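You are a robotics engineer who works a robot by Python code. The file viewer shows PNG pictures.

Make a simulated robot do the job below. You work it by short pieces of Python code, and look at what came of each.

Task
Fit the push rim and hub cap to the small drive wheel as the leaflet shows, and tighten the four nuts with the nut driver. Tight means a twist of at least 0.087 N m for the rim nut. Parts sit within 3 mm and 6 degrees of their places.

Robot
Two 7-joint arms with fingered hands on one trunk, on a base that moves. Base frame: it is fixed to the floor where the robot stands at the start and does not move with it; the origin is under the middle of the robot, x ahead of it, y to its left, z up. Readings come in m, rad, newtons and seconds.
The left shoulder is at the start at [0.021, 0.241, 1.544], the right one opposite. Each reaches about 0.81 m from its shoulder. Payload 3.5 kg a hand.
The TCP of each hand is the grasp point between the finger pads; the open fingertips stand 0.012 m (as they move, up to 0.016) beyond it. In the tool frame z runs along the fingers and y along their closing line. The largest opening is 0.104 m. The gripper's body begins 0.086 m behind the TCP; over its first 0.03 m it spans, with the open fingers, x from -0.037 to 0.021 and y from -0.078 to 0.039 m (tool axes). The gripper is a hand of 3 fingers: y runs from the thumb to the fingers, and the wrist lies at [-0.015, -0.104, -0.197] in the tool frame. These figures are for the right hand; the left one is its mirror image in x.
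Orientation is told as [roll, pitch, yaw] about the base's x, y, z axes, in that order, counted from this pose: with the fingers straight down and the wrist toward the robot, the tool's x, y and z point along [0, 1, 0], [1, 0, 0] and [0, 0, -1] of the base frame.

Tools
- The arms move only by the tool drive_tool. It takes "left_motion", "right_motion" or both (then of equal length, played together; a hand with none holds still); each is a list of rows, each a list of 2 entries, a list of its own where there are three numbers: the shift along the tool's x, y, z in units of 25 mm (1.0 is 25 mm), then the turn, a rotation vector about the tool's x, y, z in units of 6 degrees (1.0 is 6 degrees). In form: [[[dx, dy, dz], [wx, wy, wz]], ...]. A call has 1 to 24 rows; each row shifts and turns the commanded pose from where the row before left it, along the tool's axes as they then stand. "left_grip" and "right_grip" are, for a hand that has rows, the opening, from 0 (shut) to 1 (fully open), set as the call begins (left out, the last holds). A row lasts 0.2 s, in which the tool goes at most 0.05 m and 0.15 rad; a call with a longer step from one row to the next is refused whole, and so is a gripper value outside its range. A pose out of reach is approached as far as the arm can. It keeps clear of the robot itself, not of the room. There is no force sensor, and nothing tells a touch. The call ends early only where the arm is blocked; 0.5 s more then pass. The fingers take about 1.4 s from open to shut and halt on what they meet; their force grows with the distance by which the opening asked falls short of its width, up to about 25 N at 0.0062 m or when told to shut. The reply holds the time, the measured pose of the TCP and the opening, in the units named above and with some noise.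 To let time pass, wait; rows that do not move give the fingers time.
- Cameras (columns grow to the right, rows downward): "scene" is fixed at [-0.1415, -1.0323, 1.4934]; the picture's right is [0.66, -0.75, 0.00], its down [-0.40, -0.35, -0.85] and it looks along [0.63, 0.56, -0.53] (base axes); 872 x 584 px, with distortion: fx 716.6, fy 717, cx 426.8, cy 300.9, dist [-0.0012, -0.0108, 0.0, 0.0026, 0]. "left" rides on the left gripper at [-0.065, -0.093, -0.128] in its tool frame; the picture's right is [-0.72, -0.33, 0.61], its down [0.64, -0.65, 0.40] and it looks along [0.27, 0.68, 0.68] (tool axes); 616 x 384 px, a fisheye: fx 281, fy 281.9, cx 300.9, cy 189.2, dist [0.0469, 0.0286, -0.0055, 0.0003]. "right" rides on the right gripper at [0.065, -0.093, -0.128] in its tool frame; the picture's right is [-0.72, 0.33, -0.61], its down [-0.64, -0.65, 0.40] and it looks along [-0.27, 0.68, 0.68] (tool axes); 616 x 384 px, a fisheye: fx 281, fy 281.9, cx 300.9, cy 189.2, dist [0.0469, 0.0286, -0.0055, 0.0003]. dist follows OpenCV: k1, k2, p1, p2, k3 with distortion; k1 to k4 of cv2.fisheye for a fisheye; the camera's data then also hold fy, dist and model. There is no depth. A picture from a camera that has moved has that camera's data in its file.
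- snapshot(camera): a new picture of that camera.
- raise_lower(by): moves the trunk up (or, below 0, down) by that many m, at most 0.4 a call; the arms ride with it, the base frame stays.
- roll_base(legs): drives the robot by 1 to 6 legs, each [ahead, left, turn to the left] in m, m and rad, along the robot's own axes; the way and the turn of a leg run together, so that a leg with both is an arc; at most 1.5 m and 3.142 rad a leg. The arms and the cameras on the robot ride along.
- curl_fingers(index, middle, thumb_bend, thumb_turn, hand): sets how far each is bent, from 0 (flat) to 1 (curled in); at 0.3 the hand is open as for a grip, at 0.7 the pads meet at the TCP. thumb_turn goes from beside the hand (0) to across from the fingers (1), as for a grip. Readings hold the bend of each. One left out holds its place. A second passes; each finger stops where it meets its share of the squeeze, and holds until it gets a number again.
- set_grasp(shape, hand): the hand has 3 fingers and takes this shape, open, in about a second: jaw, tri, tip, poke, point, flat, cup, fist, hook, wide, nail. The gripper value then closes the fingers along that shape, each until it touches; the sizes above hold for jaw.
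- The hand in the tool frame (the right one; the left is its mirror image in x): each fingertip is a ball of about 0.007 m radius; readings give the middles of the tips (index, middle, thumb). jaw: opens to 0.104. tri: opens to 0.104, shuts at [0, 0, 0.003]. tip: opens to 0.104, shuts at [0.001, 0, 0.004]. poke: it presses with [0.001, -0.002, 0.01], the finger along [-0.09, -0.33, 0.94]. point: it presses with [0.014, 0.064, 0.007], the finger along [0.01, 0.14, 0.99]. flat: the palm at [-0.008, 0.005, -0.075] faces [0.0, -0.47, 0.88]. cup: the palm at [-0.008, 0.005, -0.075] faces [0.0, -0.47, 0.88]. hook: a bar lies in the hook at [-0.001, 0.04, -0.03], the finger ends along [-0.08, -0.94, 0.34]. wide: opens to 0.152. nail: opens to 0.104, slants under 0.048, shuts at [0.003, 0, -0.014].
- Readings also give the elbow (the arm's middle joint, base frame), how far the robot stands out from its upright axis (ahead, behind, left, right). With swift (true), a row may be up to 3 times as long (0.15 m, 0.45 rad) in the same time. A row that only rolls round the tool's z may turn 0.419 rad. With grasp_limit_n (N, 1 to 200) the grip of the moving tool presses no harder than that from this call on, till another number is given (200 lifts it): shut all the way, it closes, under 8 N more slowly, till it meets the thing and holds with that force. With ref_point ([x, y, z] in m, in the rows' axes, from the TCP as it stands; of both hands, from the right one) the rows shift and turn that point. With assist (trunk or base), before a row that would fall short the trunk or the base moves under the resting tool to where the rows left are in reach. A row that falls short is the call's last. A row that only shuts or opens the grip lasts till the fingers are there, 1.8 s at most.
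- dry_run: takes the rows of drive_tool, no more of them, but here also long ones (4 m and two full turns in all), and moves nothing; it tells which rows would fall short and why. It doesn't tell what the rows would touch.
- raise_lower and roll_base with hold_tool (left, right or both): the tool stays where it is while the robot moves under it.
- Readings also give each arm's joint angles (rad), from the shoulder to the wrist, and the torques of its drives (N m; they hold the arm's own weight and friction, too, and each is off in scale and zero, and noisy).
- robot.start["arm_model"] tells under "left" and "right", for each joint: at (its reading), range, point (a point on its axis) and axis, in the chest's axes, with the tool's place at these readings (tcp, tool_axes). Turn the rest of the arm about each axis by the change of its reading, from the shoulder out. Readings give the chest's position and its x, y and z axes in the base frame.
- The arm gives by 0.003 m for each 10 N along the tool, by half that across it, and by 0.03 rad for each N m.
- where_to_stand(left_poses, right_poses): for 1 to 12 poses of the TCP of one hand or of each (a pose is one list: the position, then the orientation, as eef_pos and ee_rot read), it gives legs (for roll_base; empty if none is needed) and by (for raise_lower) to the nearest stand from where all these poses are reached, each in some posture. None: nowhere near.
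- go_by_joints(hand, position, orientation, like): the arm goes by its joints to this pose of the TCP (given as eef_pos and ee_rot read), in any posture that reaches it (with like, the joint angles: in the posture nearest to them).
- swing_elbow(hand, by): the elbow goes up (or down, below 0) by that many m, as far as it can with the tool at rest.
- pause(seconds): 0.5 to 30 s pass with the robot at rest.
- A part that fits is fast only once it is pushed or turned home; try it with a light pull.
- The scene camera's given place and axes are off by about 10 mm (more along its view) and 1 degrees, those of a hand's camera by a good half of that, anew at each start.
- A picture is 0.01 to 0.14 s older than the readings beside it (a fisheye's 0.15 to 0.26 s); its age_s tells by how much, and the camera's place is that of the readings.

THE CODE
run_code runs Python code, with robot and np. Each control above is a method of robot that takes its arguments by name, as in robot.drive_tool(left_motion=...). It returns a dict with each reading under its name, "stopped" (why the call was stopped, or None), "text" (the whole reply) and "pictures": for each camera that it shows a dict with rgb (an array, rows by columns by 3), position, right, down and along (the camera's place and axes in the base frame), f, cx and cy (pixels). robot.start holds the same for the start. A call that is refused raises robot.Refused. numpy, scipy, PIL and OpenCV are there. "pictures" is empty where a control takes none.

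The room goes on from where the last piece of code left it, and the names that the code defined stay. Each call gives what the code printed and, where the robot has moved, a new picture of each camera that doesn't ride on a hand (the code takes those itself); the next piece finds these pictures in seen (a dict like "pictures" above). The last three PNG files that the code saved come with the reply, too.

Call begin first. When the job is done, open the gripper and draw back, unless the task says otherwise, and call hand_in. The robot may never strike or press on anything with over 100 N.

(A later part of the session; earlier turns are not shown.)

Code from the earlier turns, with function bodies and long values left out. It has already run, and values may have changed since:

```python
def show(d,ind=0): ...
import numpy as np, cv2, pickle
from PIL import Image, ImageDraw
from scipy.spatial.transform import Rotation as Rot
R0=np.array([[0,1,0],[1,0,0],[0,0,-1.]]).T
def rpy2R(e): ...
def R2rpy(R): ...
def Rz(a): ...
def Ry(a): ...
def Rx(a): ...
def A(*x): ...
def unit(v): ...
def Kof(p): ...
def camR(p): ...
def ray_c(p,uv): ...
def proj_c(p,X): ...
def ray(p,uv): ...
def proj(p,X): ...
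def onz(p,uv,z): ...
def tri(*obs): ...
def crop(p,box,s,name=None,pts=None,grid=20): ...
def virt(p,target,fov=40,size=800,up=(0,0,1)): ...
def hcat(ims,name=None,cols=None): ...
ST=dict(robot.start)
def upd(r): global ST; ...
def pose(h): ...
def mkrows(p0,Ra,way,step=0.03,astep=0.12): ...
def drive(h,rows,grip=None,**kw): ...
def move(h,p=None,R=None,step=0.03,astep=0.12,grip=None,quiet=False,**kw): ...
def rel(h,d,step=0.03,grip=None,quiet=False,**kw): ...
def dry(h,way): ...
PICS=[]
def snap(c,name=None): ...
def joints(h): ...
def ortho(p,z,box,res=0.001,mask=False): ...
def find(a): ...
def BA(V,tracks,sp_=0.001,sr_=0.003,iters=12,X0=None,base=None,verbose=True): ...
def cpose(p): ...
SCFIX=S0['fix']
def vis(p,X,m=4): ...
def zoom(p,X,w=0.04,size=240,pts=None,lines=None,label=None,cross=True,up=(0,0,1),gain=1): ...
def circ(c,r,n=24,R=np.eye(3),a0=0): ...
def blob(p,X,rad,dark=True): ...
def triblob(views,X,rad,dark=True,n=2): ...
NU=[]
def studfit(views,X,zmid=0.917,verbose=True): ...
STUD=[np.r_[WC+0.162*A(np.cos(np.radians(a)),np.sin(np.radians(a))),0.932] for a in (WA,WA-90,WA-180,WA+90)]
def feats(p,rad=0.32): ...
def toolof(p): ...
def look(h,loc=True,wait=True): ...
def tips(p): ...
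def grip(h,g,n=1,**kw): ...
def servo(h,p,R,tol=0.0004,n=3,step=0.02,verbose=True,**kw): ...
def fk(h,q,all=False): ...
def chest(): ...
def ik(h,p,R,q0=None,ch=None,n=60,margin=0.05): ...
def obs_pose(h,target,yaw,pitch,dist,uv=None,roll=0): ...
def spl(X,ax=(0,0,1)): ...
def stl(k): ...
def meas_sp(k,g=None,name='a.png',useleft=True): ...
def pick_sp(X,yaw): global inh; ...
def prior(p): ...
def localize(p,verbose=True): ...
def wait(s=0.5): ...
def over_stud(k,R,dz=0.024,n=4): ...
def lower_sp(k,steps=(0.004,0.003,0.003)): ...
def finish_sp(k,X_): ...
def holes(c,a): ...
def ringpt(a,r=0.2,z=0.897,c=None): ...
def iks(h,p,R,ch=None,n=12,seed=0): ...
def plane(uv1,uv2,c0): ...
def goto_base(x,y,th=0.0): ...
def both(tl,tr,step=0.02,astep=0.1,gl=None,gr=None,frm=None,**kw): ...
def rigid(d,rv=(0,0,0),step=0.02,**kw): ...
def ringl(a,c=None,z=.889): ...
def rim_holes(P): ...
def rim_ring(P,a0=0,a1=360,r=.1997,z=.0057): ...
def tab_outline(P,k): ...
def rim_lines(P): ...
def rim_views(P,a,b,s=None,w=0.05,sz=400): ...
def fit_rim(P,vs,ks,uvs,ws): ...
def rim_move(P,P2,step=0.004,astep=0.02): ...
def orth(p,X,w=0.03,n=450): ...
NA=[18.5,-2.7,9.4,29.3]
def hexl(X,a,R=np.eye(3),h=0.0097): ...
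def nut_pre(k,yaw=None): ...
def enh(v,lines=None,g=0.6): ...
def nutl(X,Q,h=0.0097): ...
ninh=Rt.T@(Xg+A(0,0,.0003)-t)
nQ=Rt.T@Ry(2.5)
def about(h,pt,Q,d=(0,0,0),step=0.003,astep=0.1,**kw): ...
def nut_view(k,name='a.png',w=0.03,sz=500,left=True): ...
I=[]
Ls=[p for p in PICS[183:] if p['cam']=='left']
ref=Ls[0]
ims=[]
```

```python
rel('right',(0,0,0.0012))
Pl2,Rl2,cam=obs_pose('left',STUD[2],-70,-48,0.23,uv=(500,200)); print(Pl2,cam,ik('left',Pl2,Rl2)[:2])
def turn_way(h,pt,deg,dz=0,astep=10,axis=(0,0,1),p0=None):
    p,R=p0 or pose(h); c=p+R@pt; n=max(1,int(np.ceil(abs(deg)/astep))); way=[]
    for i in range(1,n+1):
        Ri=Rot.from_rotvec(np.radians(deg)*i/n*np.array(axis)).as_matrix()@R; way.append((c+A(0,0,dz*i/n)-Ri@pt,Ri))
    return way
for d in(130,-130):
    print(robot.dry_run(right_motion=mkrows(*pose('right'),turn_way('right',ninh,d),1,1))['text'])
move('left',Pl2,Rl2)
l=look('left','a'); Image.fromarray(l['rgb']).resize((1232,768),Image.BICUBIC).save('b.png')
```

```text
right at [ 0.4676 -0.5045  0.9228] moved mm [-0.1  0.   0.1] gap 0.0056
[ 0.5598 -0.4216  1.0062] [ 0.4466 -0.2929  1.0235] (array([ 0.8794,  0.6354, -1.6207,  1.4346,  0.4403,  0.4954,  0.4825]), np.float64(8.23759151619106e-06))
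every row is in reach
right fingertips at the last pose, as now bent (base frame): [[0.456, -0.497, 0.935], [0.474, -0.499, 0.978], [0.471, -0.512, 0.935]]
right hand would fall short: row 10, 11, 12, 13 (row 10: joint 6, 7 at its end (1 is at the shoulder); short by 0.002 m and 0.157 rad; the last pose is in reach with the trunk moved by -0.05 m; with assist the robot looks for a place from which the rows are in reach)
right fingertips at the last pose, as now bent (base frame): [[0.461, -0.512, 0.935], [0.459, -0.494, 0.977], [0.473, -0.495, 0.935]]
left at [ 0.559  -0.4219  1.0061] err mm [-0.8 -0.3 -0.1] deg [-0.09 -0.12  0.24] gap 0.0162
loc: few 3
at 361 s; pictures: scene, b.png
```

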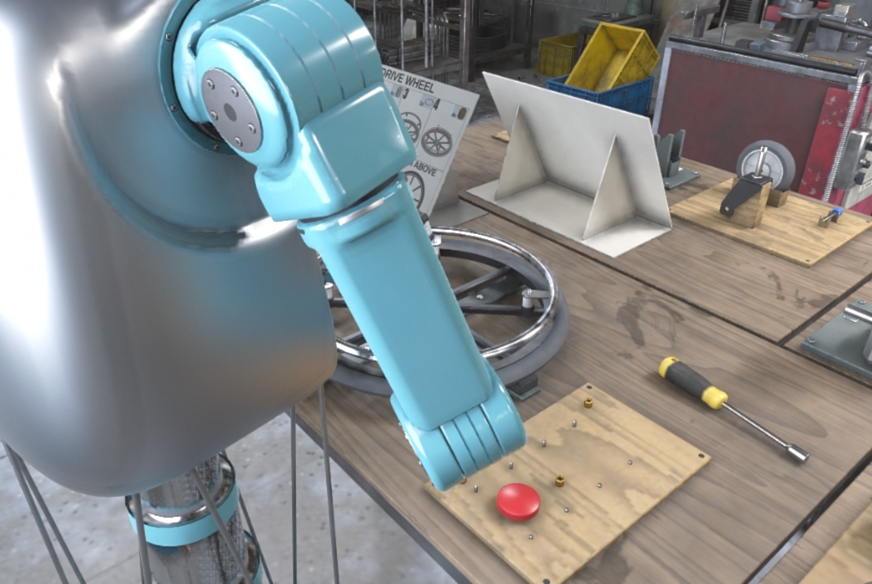

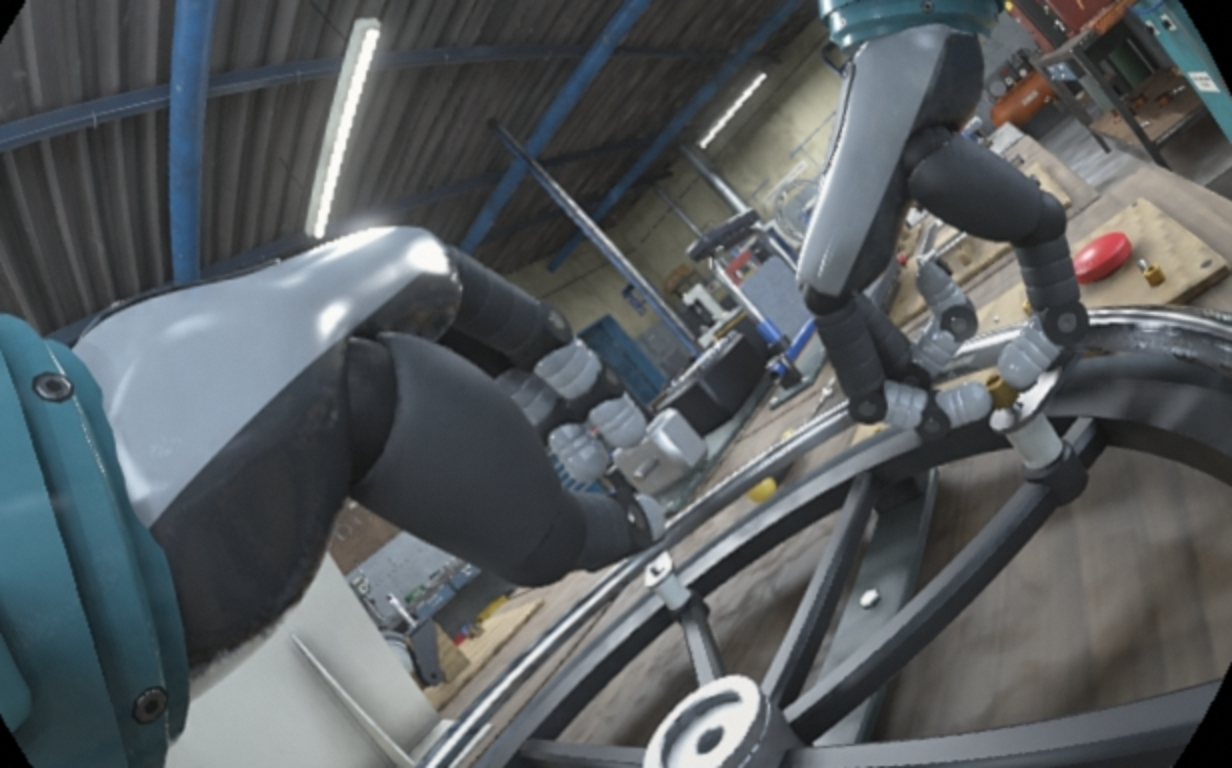

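```python
def turn(h,pt,deg,dz=0,astep=7.5,**kw):
    p0=pose(h); r=drive(h,mkrows(*p0,turn_way(h,pt,deg,dz,astep,p0=p0),1,1),**kw)
    p,R=pose(h); print('turned to',np.degrees(ST[h+'_ee_rot']).round(1),'pt',p+R@pt,'gap',ST[h+'_finger_gap'],'tq',ST[h+'_joint torques']); return r
def side(k,w=0.035,sz=350,dz=0.002,cams=('left',)):
    o=[]
    for c in cams:
        p=snap(c); p['fix']=prior(p) if c!='scene' else SCFIX
        im=enh(zoom(p,STUD[k]+A(0,0,dz),w,sz)); ImageDraw.Draw(im).text((2,2),str(p['id'])); o.append(im)
    return o
I=[];J=[]
def rec(k=2):
    a,b=side(k,cams=('left','right')); I.append(a); J.append(b)
wait(); rec()
turn('right',ninh,45); wait(); rec()
turn('right',ninh,45); wait(); rec()
turn('right',ninh,-60,-0.0003); wait(); rec()
turn('right',ninh,-60,-0.0003); wait(); rec()
hcat(I+J,'a.png',len(I))
```

```text
turned to [ 0.3 -2.2 45.1] pt [ 0.4616 -0.4994  0.9408] gap 0.005 tq [7.45, 9.76, 2.83, -0.09, -1.09, -1.01, -0.56]
turned to [ 0.1 -2.  90.3] pt [ 0.4599 -0.5008  0.9358] gap 0.0027 tq [14.72, 5.54, 5.14, 0.28, -0.57, 0.29, -0.26]
turned to [ 0.7 -2.  30.1] pt [ 0.4632 -0.4981  0.9368] gap 0.0011 tq [6.91, 9.74, 3.77, 0.95, -1.49, -1.55, -0.43]
turned to [  0.7  -2.6 -29.8] pt [ 0.4656 -0.497   0.9367] gap 0.0001 tq [1.32, 5.18, 1.89, 1.94, -0.81, -3.11, -0.62]
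at 371 s; pictures: scene, a.png
```

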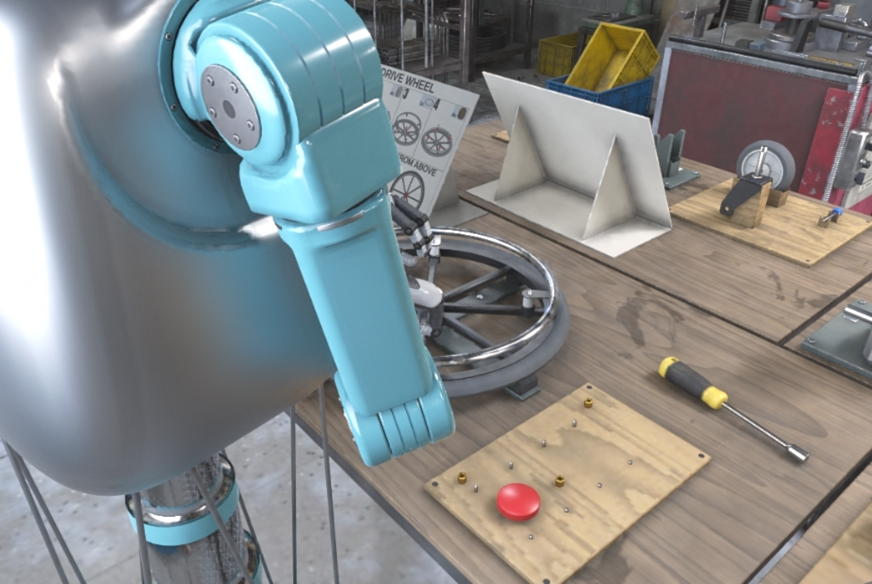

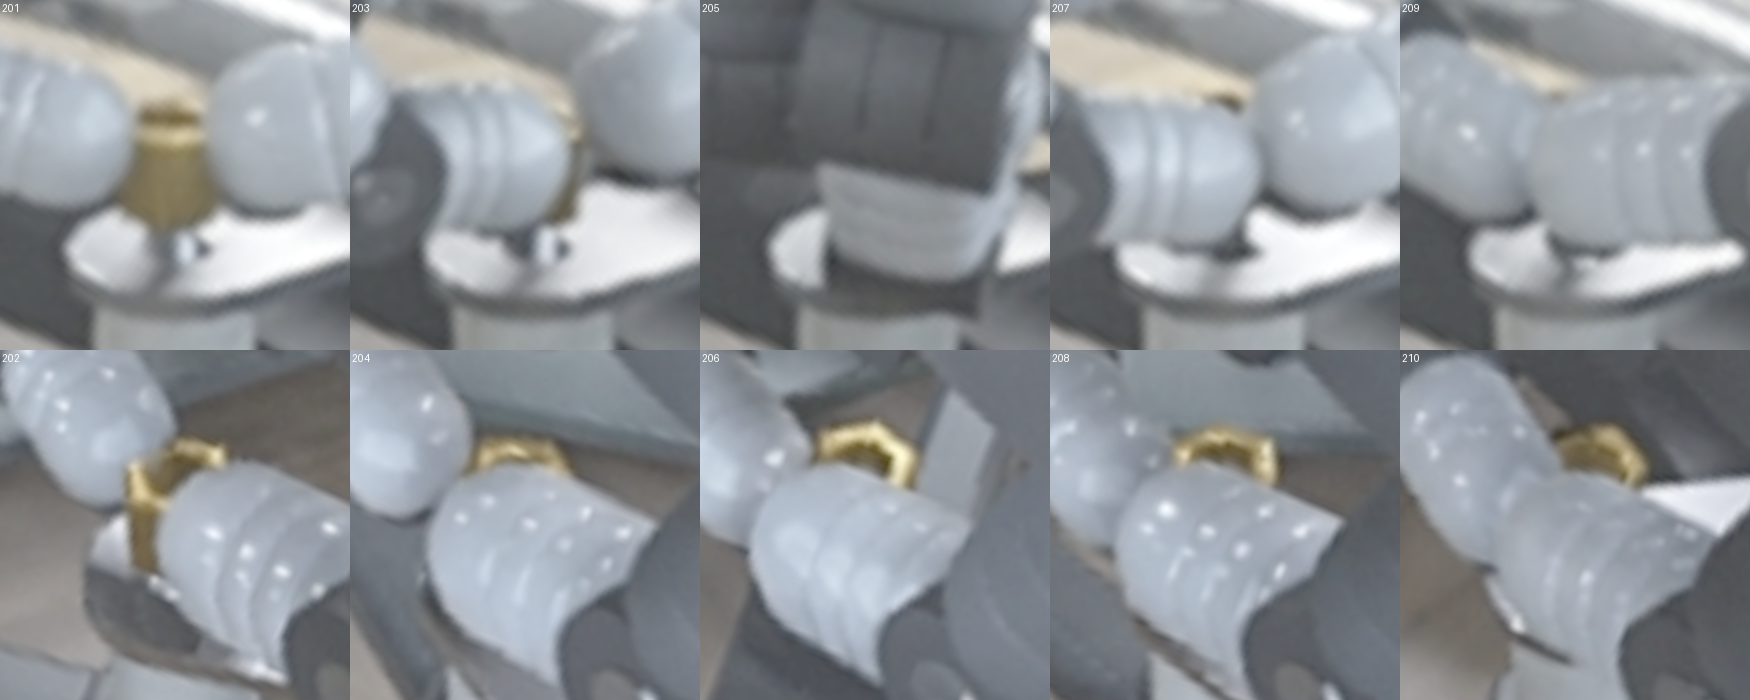

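```python
p,R=pose('right')
rel('right',R@A(0.007,0,0)+A(0,0,0.003),step=0.002); wait(); joints('right')
rel('right',R@A(0.002,0,0)+A(0,0,0.001),step=0.002); wait(); joints('right')
I=[];J=[]; rec()
grip('right',0.25,3)
rel('right',(0,0,0.02),step=0.005); wait(); rec()
move('right',STUD[2]+A(0.05,-0.06,0.03),R0); wait(); rec()
hcat(I+J,'a.png',len(I))
```

```text
right at [ 0.4692 -0.498   0.9244] moved mm [2.3 1.  3.1] gap 0.0001
right q [0.185, 0.155, -1.004, 1.822, -0.482, -1.719, 1.447] tq [6.15, -1.17, 1.65, 5.95, -1.1, -0.55, -0.12] elbow [0.2156, -0.6967, 1.0885] chest [0.1331, -0.4312, 1.3856] base [0.1245, -0.4323, 0.011]
right at [ 0.4695 -0.4977  0.9254] moved mm [0.1 0.3 0.8] gap 0.0001
right q [0.188, 0.15, -1.004, 1.82, -0.483, -1.723, 1.443] tq [6.29, -3.16, 1.23, 6.4, -0.91, -0.02, 0.01] elbow [0.2186, -0.6946, 1.0903] chest [0.133, -0.4316, 1.3856] base [0.1245, -0.4323, 0.011]
right gap 0.0259 tips [[0.0019, 0.0202, -0.0142], [-0.0087, -0.004, -0.0471], [0.0026, -0.0205, -0.0153]] bend [0.71, 0.93, 0.5, 1.0]
right at [ 0.4682 -0.4983  0.9442] moved mm [-1.3 -0.4 18.8] gap 0.0259
right at [ 0.5144 -0.5632  0.9599] err mm [-1.2 -1.  -0.1] deg [ 0.4  -0.17  0.  ] gap 0.0259
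at 380 s; pictures: scene, a.png
```

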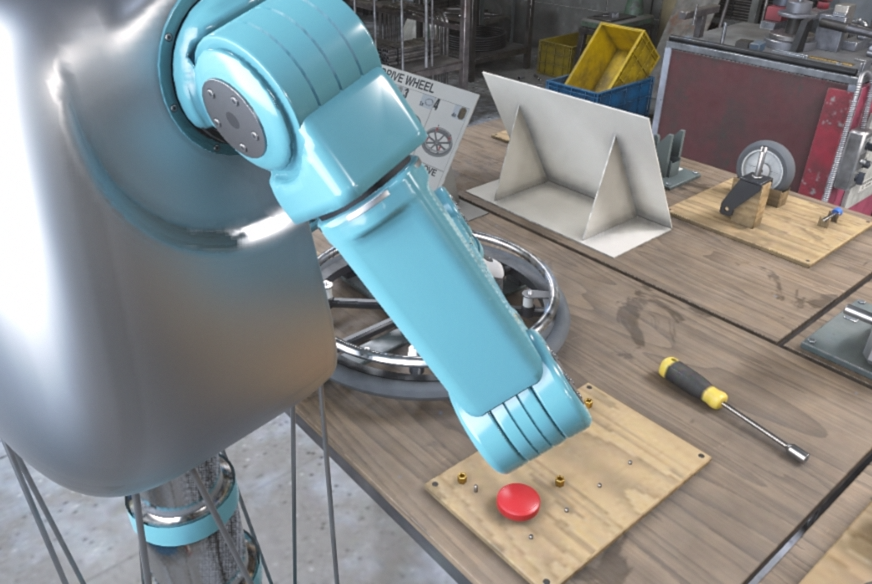

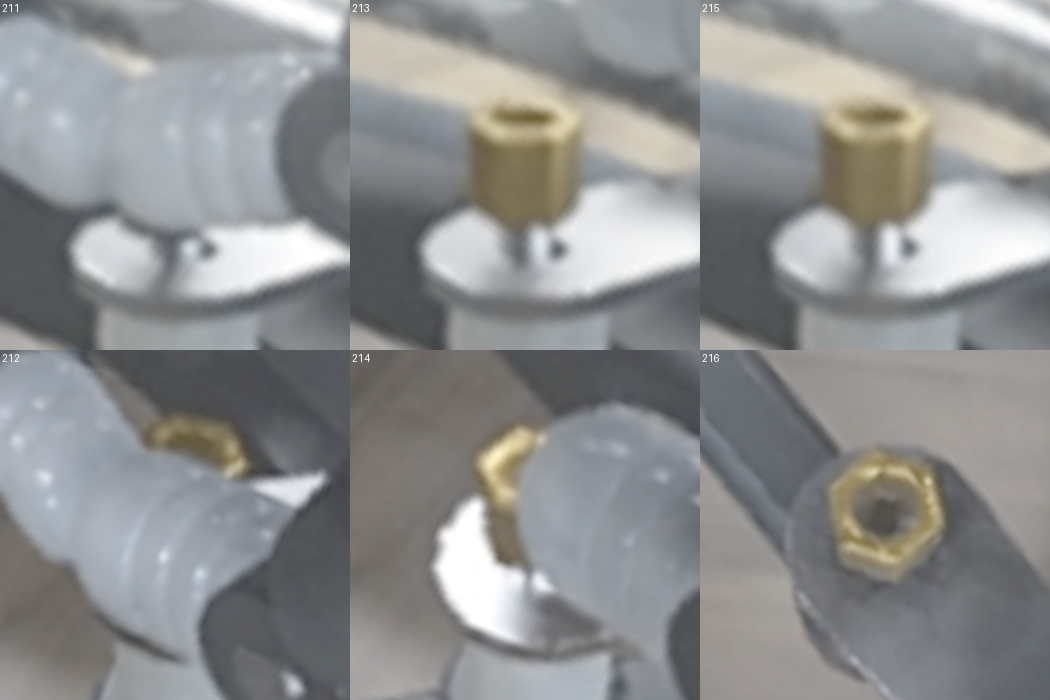

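```python
q=PICS[-1]; localize(q)
ims=[Image.fromarray(orth(q,np.r_[STUD[2][:2],.9385],0.03,450))]
move('right',(0.60,-0.70,1.0),R0,quiet=True)
DV=[]
for P,yw in[((0.72,-0.86,0.94),-10),((0.70,-0.98,0.93),-15),((0.62,-1.0,0.93),0)]:
    r=dry('right',[(P,Rz(yw)@R0)])
    if 'every row' in r['text']:
        move('right',P,Rz(yw)@R0); wait(); DV.append(look('right'))
hcat(ims+[p['rgb'] for p in DV],'a.png',2)
```

```text
loc right 216 n 5 / 6 med 0.19 dx [ 0.4  0.  -0.2  1.4 -0.7 -1.4] sd [0.41 0.41 0.47]
every row is in reach
right fingertips at the last pose, as now bent (base frame): [[0.74, -0.86, 0.953], [0.715, -0.867, 0.986], [0.7, -0.853, 0.954]]
right at [ 0.7213 -0.8598  0.9383] err mm [ 1.3  0.2 -1.7] deg [0.07 0.05 0.32] gap 0.0259
loc right 217 n 38 / 65 med 0.6 dx [-0.3  0.8 -0.2  1.1  1.7  0.3] sd [0.23 0.34 0.36]
right hand would fall short: row 2 (row 2: the arm is stretched; short by 0.015 m and 0.017 rad; the last pose is in reach with the trunk moved by -0.1 m; with assist the robot looks for a place from which the rows are in reach)
right fingertips at the last pose, as now bent (base frame): [[0.719, -0.982, 0.945], [0.693, -0.986, 0.978], [0.679, -0.971, 0.946]]
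every row is in reach
right fingertips at the last pose, as now bent (base frame): [[0.639, -0.996, 0.945], [0.615, -1.007, 0.978], [0.598, -0.996, 0.946]]
right at [ 0.6191 -0.9979  0.9301] err mm [-0.9  2.1  0.1] deg [-0.17 -0.11 -0.17] gap 0.0259
loc right 218 n 16 / 24 med 0.49 dx [-0.8  0.3 -0.1  1.   1.3  1.3] sd [0.28 0.35 0.44]
at 386 s; pictures: scene, a.png
```

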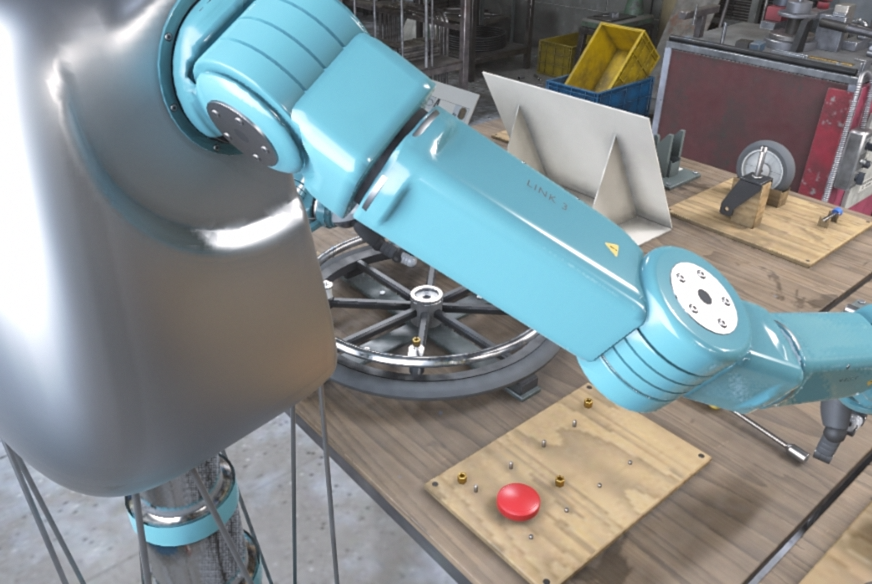

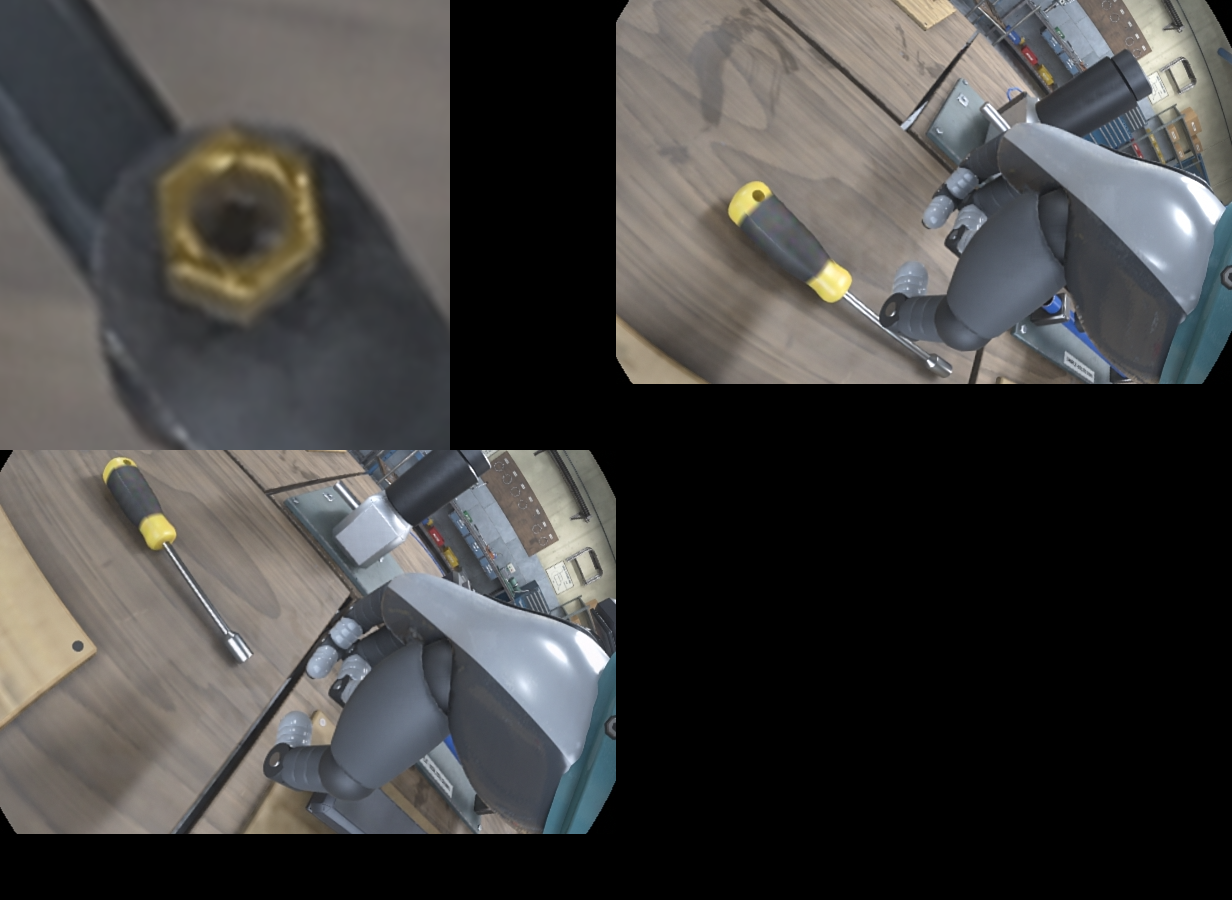

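```python
move('right',(0.58,-0.75,1.0),R0,quiet=True)
upd(robot.set_grasp(shape='tip',hand='right'))
TOFF=A(0.0003,0,0.0035)
R=Rz(94)@R0; Nc=np.r_[STUD[2][:2],0.9352]
move('right',Nc+A(0,0,.04)-R@TOFF,R,grip=0.22)
move('right',Nc+A(0,0,.015)-R@TOFF,R); wait()
q=servo('right',Nc-R@TOFF,R,n=2,step=0.005)
I=[];J=[]; rec()
v=zoom(q,Nc,0.05,600); im=enh(v,nutl(np.r_[STUD[2][:2],.9385],Rz(34)))
D=ImageDraw.Draw(im)
for x,y in proj(v,tips(q)): D.ellipse([x-2,y-2,x+2,y+2],fill=(255,0,0))
hcat([im,I[0]],'a.png'); joints('right')
```

```text
right at [ 0.4668 -0.5012  0.9776] err mm [ 0.9  1.  -1.1] deg [-0.35  0.09 -0.15] gap 0.0228
right at [ 0.4657 -0.5018  0.9557] err mm [-0.2  0.4  2. ] deg [0.51 0.09 0.19] gap 0.0228
servo right it 2 n 6 at [ 0.466  -0.5043  0.9384] err [-0.1  2.2  0.3] ang 0.35 read [ 0.4664 -0.503   0.9383]
right q [0.614, 0.599, -1.094, 1.721, 1.251, -1.037, -0.833] tq [10.34, 3.43, 3.83, 5.15, 0.57, 0.34, 0.09] elbow [0.3145, -0.8195, 1.1738] chest [0.1331, -0.4316, 1.3858] base [0.1245, -0.4323, 0.011]
at 396 s; pictures: scene, a.png
```

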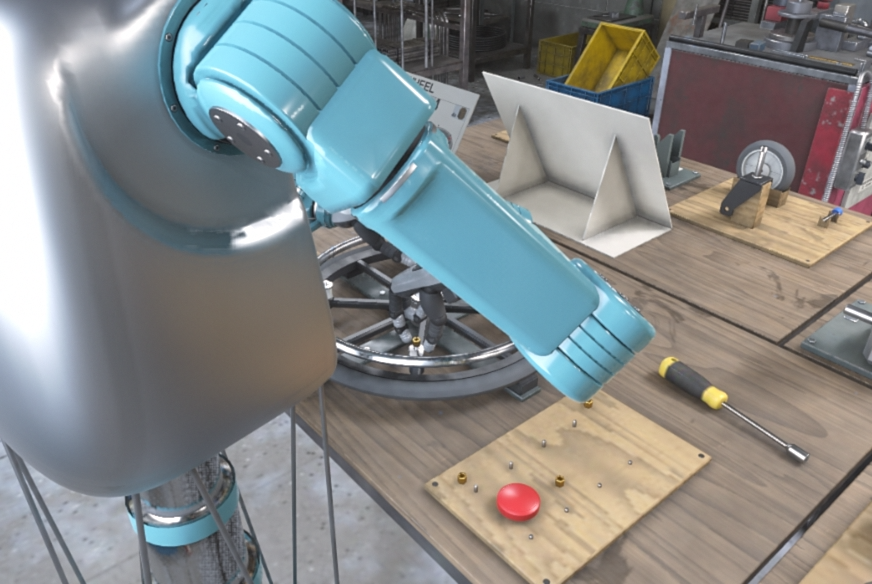

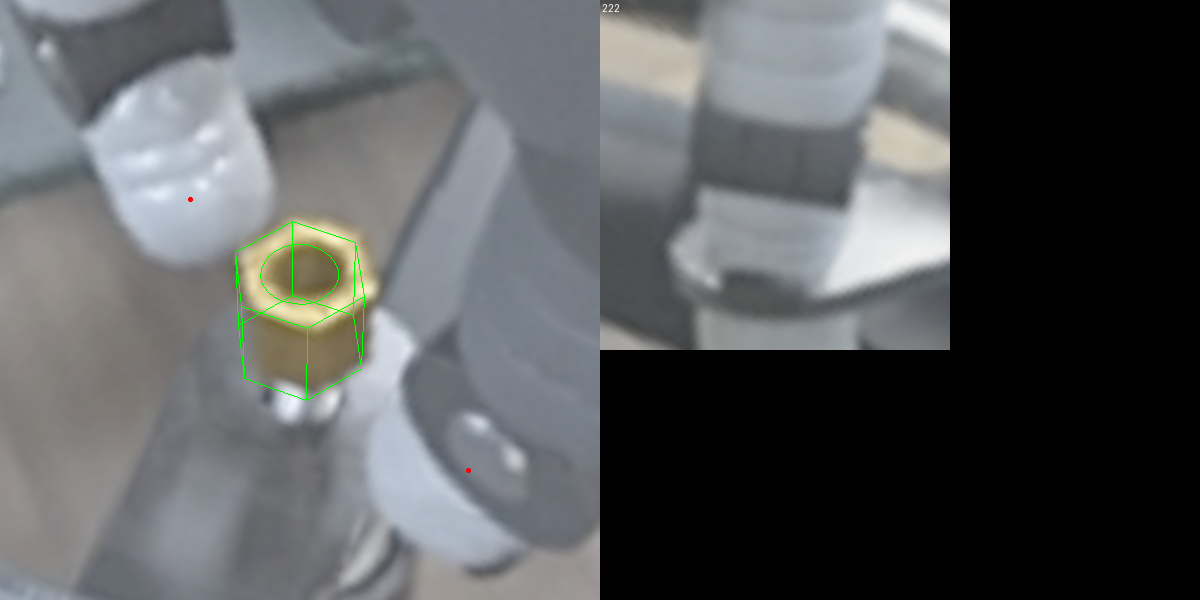

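```python
def servo(h,p,R,tol=0.0005,n=3,step=0.02,verbose=True,gain=0.9,**kw):
    for i in range(n+1):
        wait(); q=look(h,False); localize(q,False); t,Rt=toolof(q)
        er=np.array(p)-t; rv=Rot.from_matrix(R@Rt.T).as_rotvec(); ea=np.linalg.norm(rv)
        if (np.linalg.norm(er)<tol and ea<0.008) or i==n: break
        g=gain if np.linalg.norm(er)<0.004 else 1
        r=drive(h,mkrows(t,Rt,[(t+g*er,R if ea>0.006 else Rt)],step),**kw)
        if r.get('stopped'): q=look(h); break
    if verbose: print('servo',h,'it',i,'n',q.get('nin'),'at',t,'err',(er*1e3).round(1),'ang',np.degrees(ea).round(2),'read',pose(h)[0])
    return q
Nc=A(0.4660,-0.5025,0.9352)
q=servo('right',Nc-R@TOFF,R,n=3,step=0.005)
grip('right',0,1,grasp_limit_n=6); wait()
I=[];J=[]; rec(); joints('right')
for i in range(4):
    turn('right',TOFF,-30); wait(); rec()
    if ST['right_finger_gap']<0.003: break
hcat(I+J,'a.png',len(I))
```

```text
servo right it 3 n 3 at [ 0.4669 -0.5024  0.9384] err [-0.6 -0.   0.3] ang 0.11 read [ 0.4662 -0.5018  0.9373]
right gap 0.0048 tips [[0.0008, 0.0092, 0.0042], [-0.0089, -0.0043, -0.0524], [-0.0004, -0.0121, 0.003]] bend [0.67, 0.96, 0.67, 1.0]
right q [0.616, 0.593, -1.096, 1.717, 1.248, -1.037, -0.829] tq [10.78, 3.19, 4.05, 4.73, 0.55, 0.2, 0.04] elbow [0.3149, -0.8186, 1.1715] chest [0.133, -0.4316, 1.3858] base [0.1245, -0.4323, 0.011]
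turned to [ 0.5 -0.1 64.2] pt [ 0.4662 -0.502   0.9338] gap 0.0044 tq [8.89, 2.81, 3.22, 5.89, 0.38, 0.43, -0.03]
turned to [ 0.3 -0.3 34. ] pt [ 0.4661 -0.5015  0.9349] gap 0.0056 tq [6.69, -0.35, 2.25, 8.19, 0.34, 0.8, 0.21]
turned to [ 0.4 -0.3  4.1] pt [ 0.4661 -0.5017  0.9346] gap 0.0062 tq [4.4, -3.28, 0.0, 7.71, 0.11, 0.59, 0.24]
turned to [  0.5  -0.3 -26.1] pt [ 0.4662 -0.5017  0.9347] gap 0.0062 tq [4.56, -6.26, -0.73, 7.25, 0.04, 0.61, 0.21]
at 408 s; pictures: scene, a.png
```

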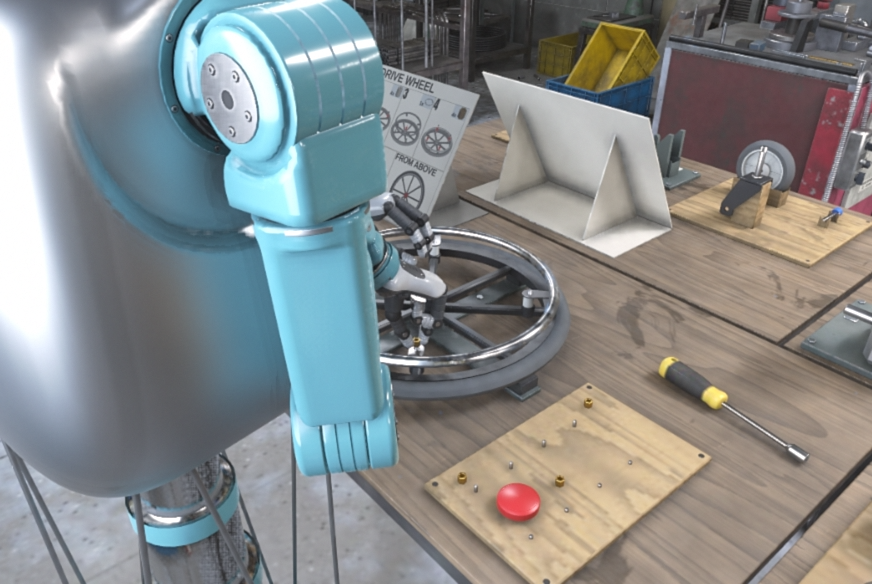

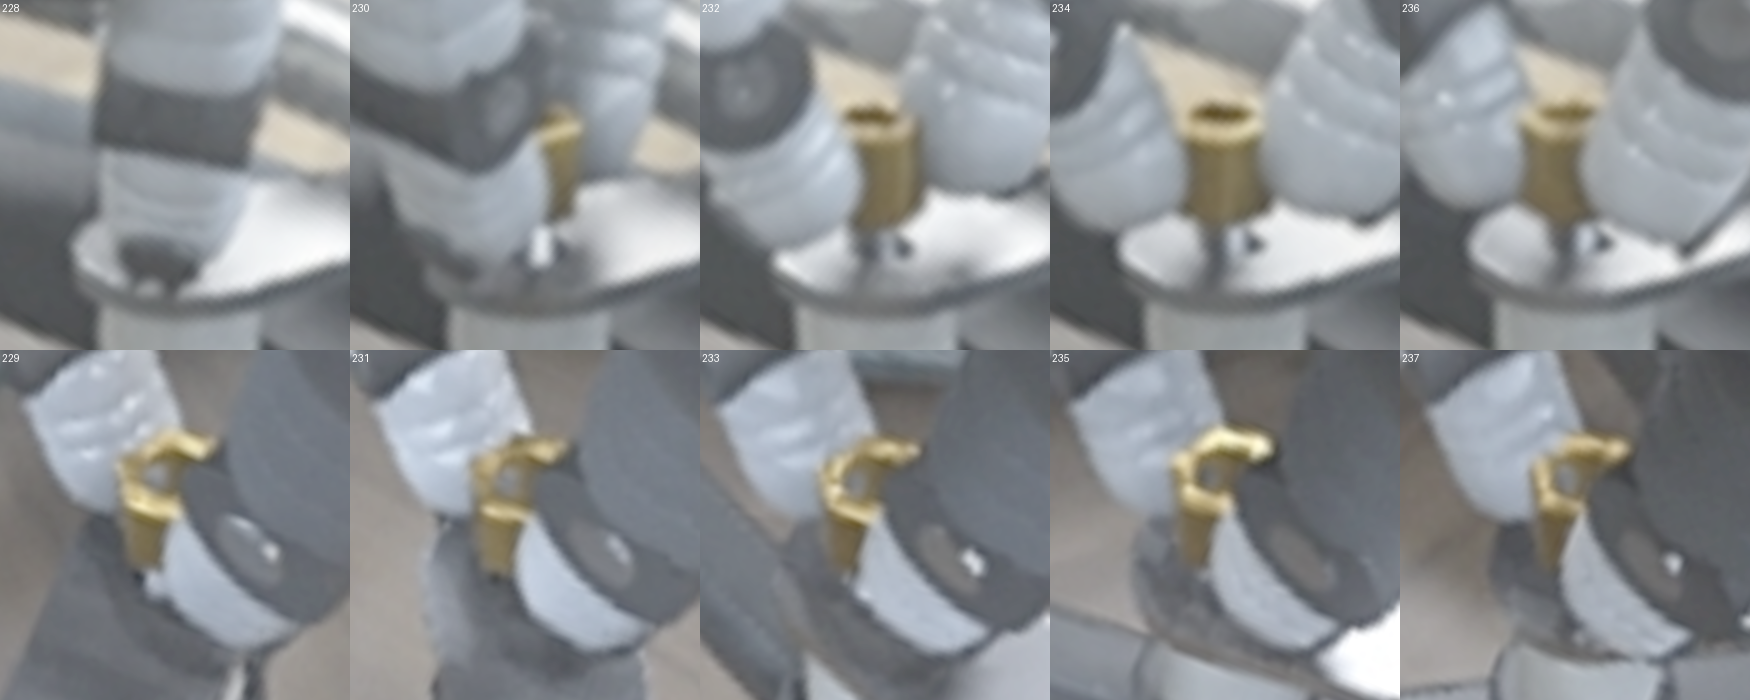

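```python
I=[];J=[]; rec(); joints('right')
rel('right',(0,0,0.002),step=0.001); wait(); rec(); joints('right')
rel('right',(0,0,-0.0015),step=0.001); wait(); rec(); joints('right')
grip('right',0.22,3); rel('right',(0,0,0.03),step=0.008); wait(); rec()
hcat(I+J,'a.png',len(I))
```

```text
right q [0.038, 0.072, -0.808, 1.909, -0.562, -1.634, 1.175] tq [5.13, -6.24, -0.92, 7.37, 0.07, 0.55, 0.14] elbow [0.1779, -0.6707, 1.0776] chest [0.1327, -0.4319, 1.3856] base [0.1245, -0.4323, 0.011]
right at [ 0.4657 -0.5031  0.9394] moved mm [-0.2 -0.9  1.2] gap 0.0061
right q [0.04, 0.068, -0.808, 1.909, -0.562, -1.639, 1.171] tq [6.2, -6.95, -0.82, 8.38, -0.35, 0.73, 0.19] elbow [0.1783, -0.6735, 1.0824] chest [0.1349, -0.4313, 1.3847] base [0.1245, -0.4323, 0.011]
right at [ 0.4656 -0.5031  0.9389] moved mm [-0.1  0.  -0.6] gap 0.0062
right q [0.038, 0.07, -0.806, 1.909, -0.562, -1.635, 1.173] tq [5.21, -6.06, -0.77, 7.92, 0.04, 0.54, 0.12] elbow [0.1758, -0.6713, 1.0809] chest [0.1348, -0.4313, 1.3847] base [0.1245, -0.4323, 0.011]
right gap 0.0232 tips [[-0.0001, 0.0189, 0.0039], [-0.0092, -0.0052, -0.0477], [0.0007, -0.0191, 0.0032]] bend [0.61, 0.93, 0.61, 1.0]
right at [ 0.4666 -0.5025  0.969 ] moved mm [ 1.1 -1.  30.6] gap 0.0232
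at 414 s; pictures: scene, a.png
```

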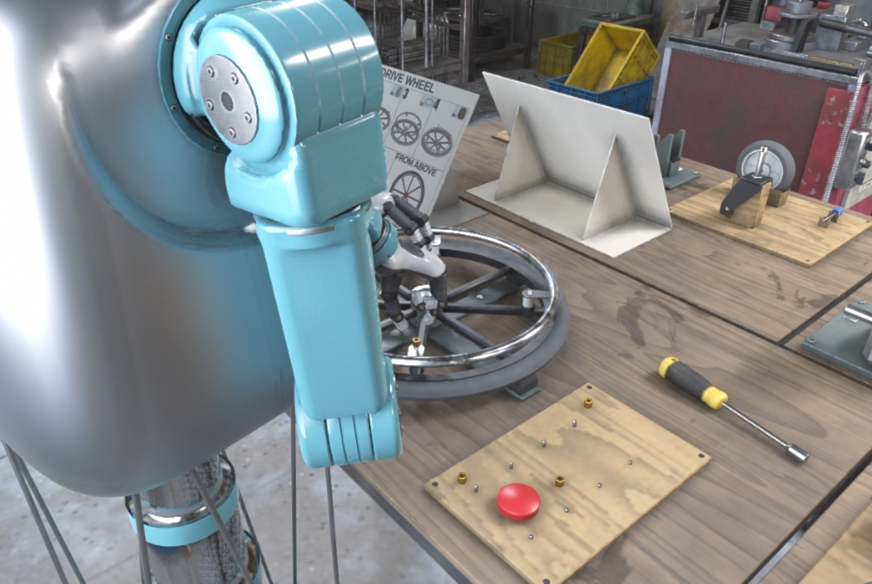

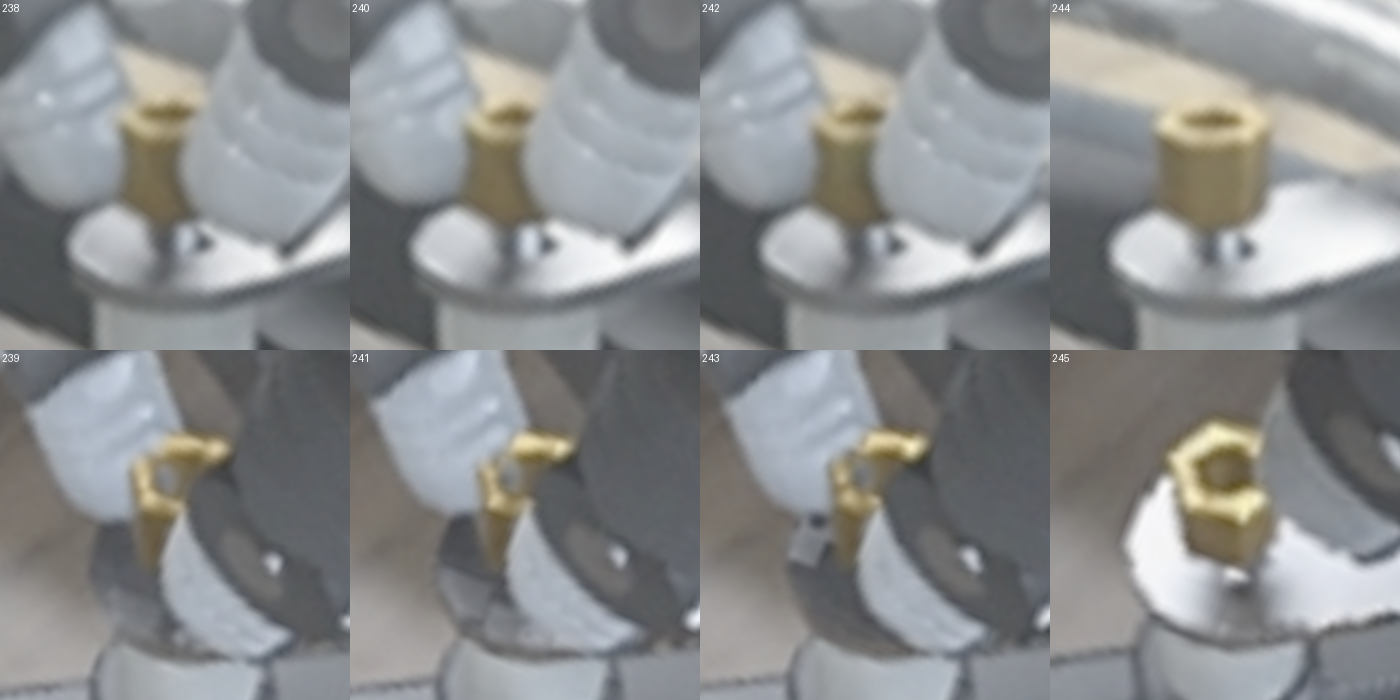

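```python
def nut_pick(k,yaw):
    global ninh,nQ
    R=Rz(yaw)@R0; G=NU[k]-R@A(0.0002,-0.0005,0)
    move('right',np.r_[pose('right')[0][:2],max(0.985,pose('right')[0][2])],quiet=True)
    move('right',np.r_[G[:2],0.985],R,grip=0.21,quiet=True)
    move('right',np.r_[G[:2],0.895],R,quiet=True)
    servo('right',np.r_[G[:2],0.885],R,n=1)
    q0=servo('right',np.r_[G[:2],0.8716],R,n=4,step=0.005,tol=0.0006)
    grip('right',0,1,grasp_limit_n=5); wait()
    q1=look('right'); t1,R1=toolof(q1); ninh=R1.T@(NU[k]-t1); nQ=R1.T@Rz(yaw); print('ninh',ninh)
    rel('right',(0,0,0.024),step=0.008); wait()
    q2=look('right'); t2,R2=toolof(q2); X2=t2+R2@ninh; print(ST['right_finger_gap'],ST['right_fingertips'])
    return [enh(zoom(q,X_,0.035,500),nutl(X_,Rz(yaw))[:3],0.8) for q,X_ in((q0,NU[k]),(q1,NU[k]),(q2,X2))]
move('left',(0.56,-0.2,1.06),Rz(-50)@Ry(-40)@R0)
ims=nut_pick(2,NA[2]); hcat(ims,'a.png')
```

```text
left at [ 0.5592 -0.2007  1.0617] err mm [-0.8 -0.7  1.7] deg [-0.15  0.45 -0.21] gap 0.0162
servo right it 1 n 48 at [ 0.4317 -0.7618  0.8845] err [ 0.1 -0.1  0.5] ang 0.31 read [ 0.4322 -0.7631  0.8845]
servo right it 4 n 40 at [ 0.4322 -0.7621  0.8724] err [-0.5  0.2 -0.8] ang 0.23 read [ 0.4322 -0.7622  0.8719]
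right gap 0.0068 tips [[0.0004, 0.0127, 0.0048], [-0.0098, -0.004, -0.047], [0.0002, -0.0124, 0.0026]] bend [0.63, 0.93, 0.67, 1.0]
loc right 253 n 38 / 50 med 0.42 dx [-0.   0.3 -0.2 -0.9 -0.2 -2.6] sd [0.14 0.24 0.19]
ninh [-0.     -0.0036  0.0032]
right at [ 0.4328 -0.7621  0.8943] moved mm [-2.5 -0.3 19.7] gap 0.0048
loc right 254 n 43 / 57 med 0.49 dx [-0.6  0.2 -0.4 -0.   0.  -0.6] sd [0.18 0.32 0.29]
0.0048 [[0.0006, 0.0098, 0.0048], [-0.0089, -0.0025, -0.057], [-0.0005, -0.0105, 0.0032]]
at 430 s; pictures: scene, a.png
```

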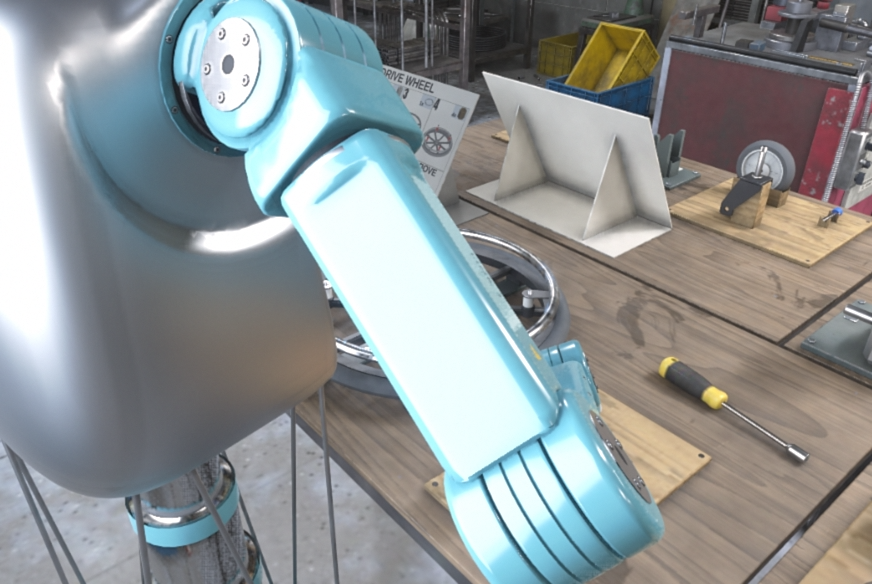

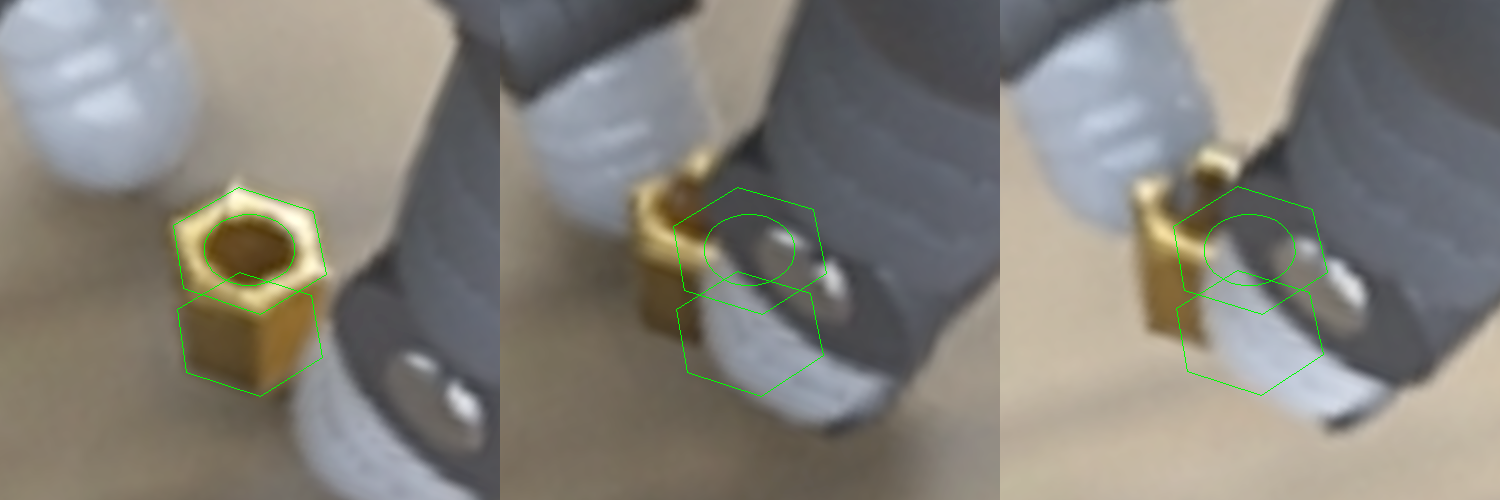

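```python
ninh=A(0.0003,0.0008,0.003)
move('right',np.r_[pose('right')[0][:2],0.99],step=0.015,quiet=True)
move('right',(0.50,-0.58,0.99),Rz(20)@R0,quiet=True)
goto_base(0.135,-0.30)
def leaf_clear(P):
    P=np.atleast_2d(P); o=A(0.793,-0.197,0.856); ex=unit((0.176,1,0)); up=unit(A(0.957,0.152,1.124)-A(0.855,0.17,0.856)); up=unit(up-ex*(up@ex))
    d=P-o; a=np.clip(d@ex,0,0.38); b=np.clip(d@up,0,0.30); return np.linalg.norm(d-np.outer(a,ex)-np.outer(b,up),axis=1).min()
def hand_pts(h,p,R):
    s=1 if h=='right' else -1
    L=np.array([(0,.015,.004),(0,-.015,.004),(0,.05,-.045),(0,.03,-.08),(0,-.04,-.04),(0,-.04,-.09),(0,-.03,-.12),(.065*s,-.093,-.128),(0,-.07,-.16),(-.015*s,-.104,-.197)])
    return np.array(p)+L@R.T
def plan_obs(target,yaw,pitch,dist,uv=None,others=(),h='left'):
    P,R,cam=obs_pose(h,target,yaw,pitch,dist,uv); q,e,_=ik(h,P,R); hp=hand_pts(h,P,R)
    oh='right' if h=='left' else 'left'
    dm=[np.linalg.norm(hp[:,None]-hand_pts(oh,*o)[None],axis=2).min().round(3) for o in others]
    d=np.array(target)-cam
    print('P',P,'cam',cam,'az',np.degrees(np.arctan2(d[1],d[0])).round(0),'el',np.degrees(np.arcsin(-d[2]/dist)).round(0),'ik',round(e,4),q.round(2),'leaf',leaf_clear(hp).round(3),'minz',hp[:,2].min().round(3),'other',dm)
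    return P,R
k=3; RR=Rz(25)@R0
Pl,Rl=plan_obs(STUD[k]+A(0,0,.004),-50,-45,0.16,others=[(STUD[k],RR),(STUD[k],Rz(-5)@R0),(STUD[k],Rz(-35)@R0)])
move('left',Pl+A(0,0.08,0.04),Rl)
move('right',STUD[k]+A(0,0,0.05)-RR@ninh,RR)
move('left',Pl,Rl)
move('right',STUD[k]+A(0,0,0.018)-RR@ninh,RR); wait()
X_,vs,ps,ims=nut_view(k,w=0.04,sz=600)
```

```text
base [0.1329, -0.2977, 0.001]
P [ 0.6033 -0.2273  0.9857] cam [ 0.4536 -0.146   1.0114] az -69.0 el 29.0 ik 0.0 [ 0.55  0.71 -1.22  1.54  0.66  0.25  0.13] leaf 0.221 minz 0.972 other [np.float64(0.059), np.float64(0.074), np.float64(0.053)]
left at [ 0.6035 -0.1493  1.0268] err mm [ 0.2 -2.   1.1] deg [ 0.05 -0.12  0.16] gap 0.0162
right at [ 0.503  -0.2755  0.9812] err mm [-1.   1.5 -1.8] deg [ 0.12 -0.13 -0.08] gap 0.0035
left at [ 0.6037 -0.2284  0.9841] err mm [ 0.4 -1.1 -1.6] deg [-0.   -0.05  0.08] gap 0.0162
right at [ 0.503  -0.2769  0.9501] err mm [-1.   0.1 -0.9] deg [-0.28  0.19 -0.19] gap 0.0035
nut bottom (pred) [-0.4 -0.6  8.5] tilt [0.7 0.3] gap 0.0035 n [12, 0]
at 441 s; pictures: scene, a.png
```

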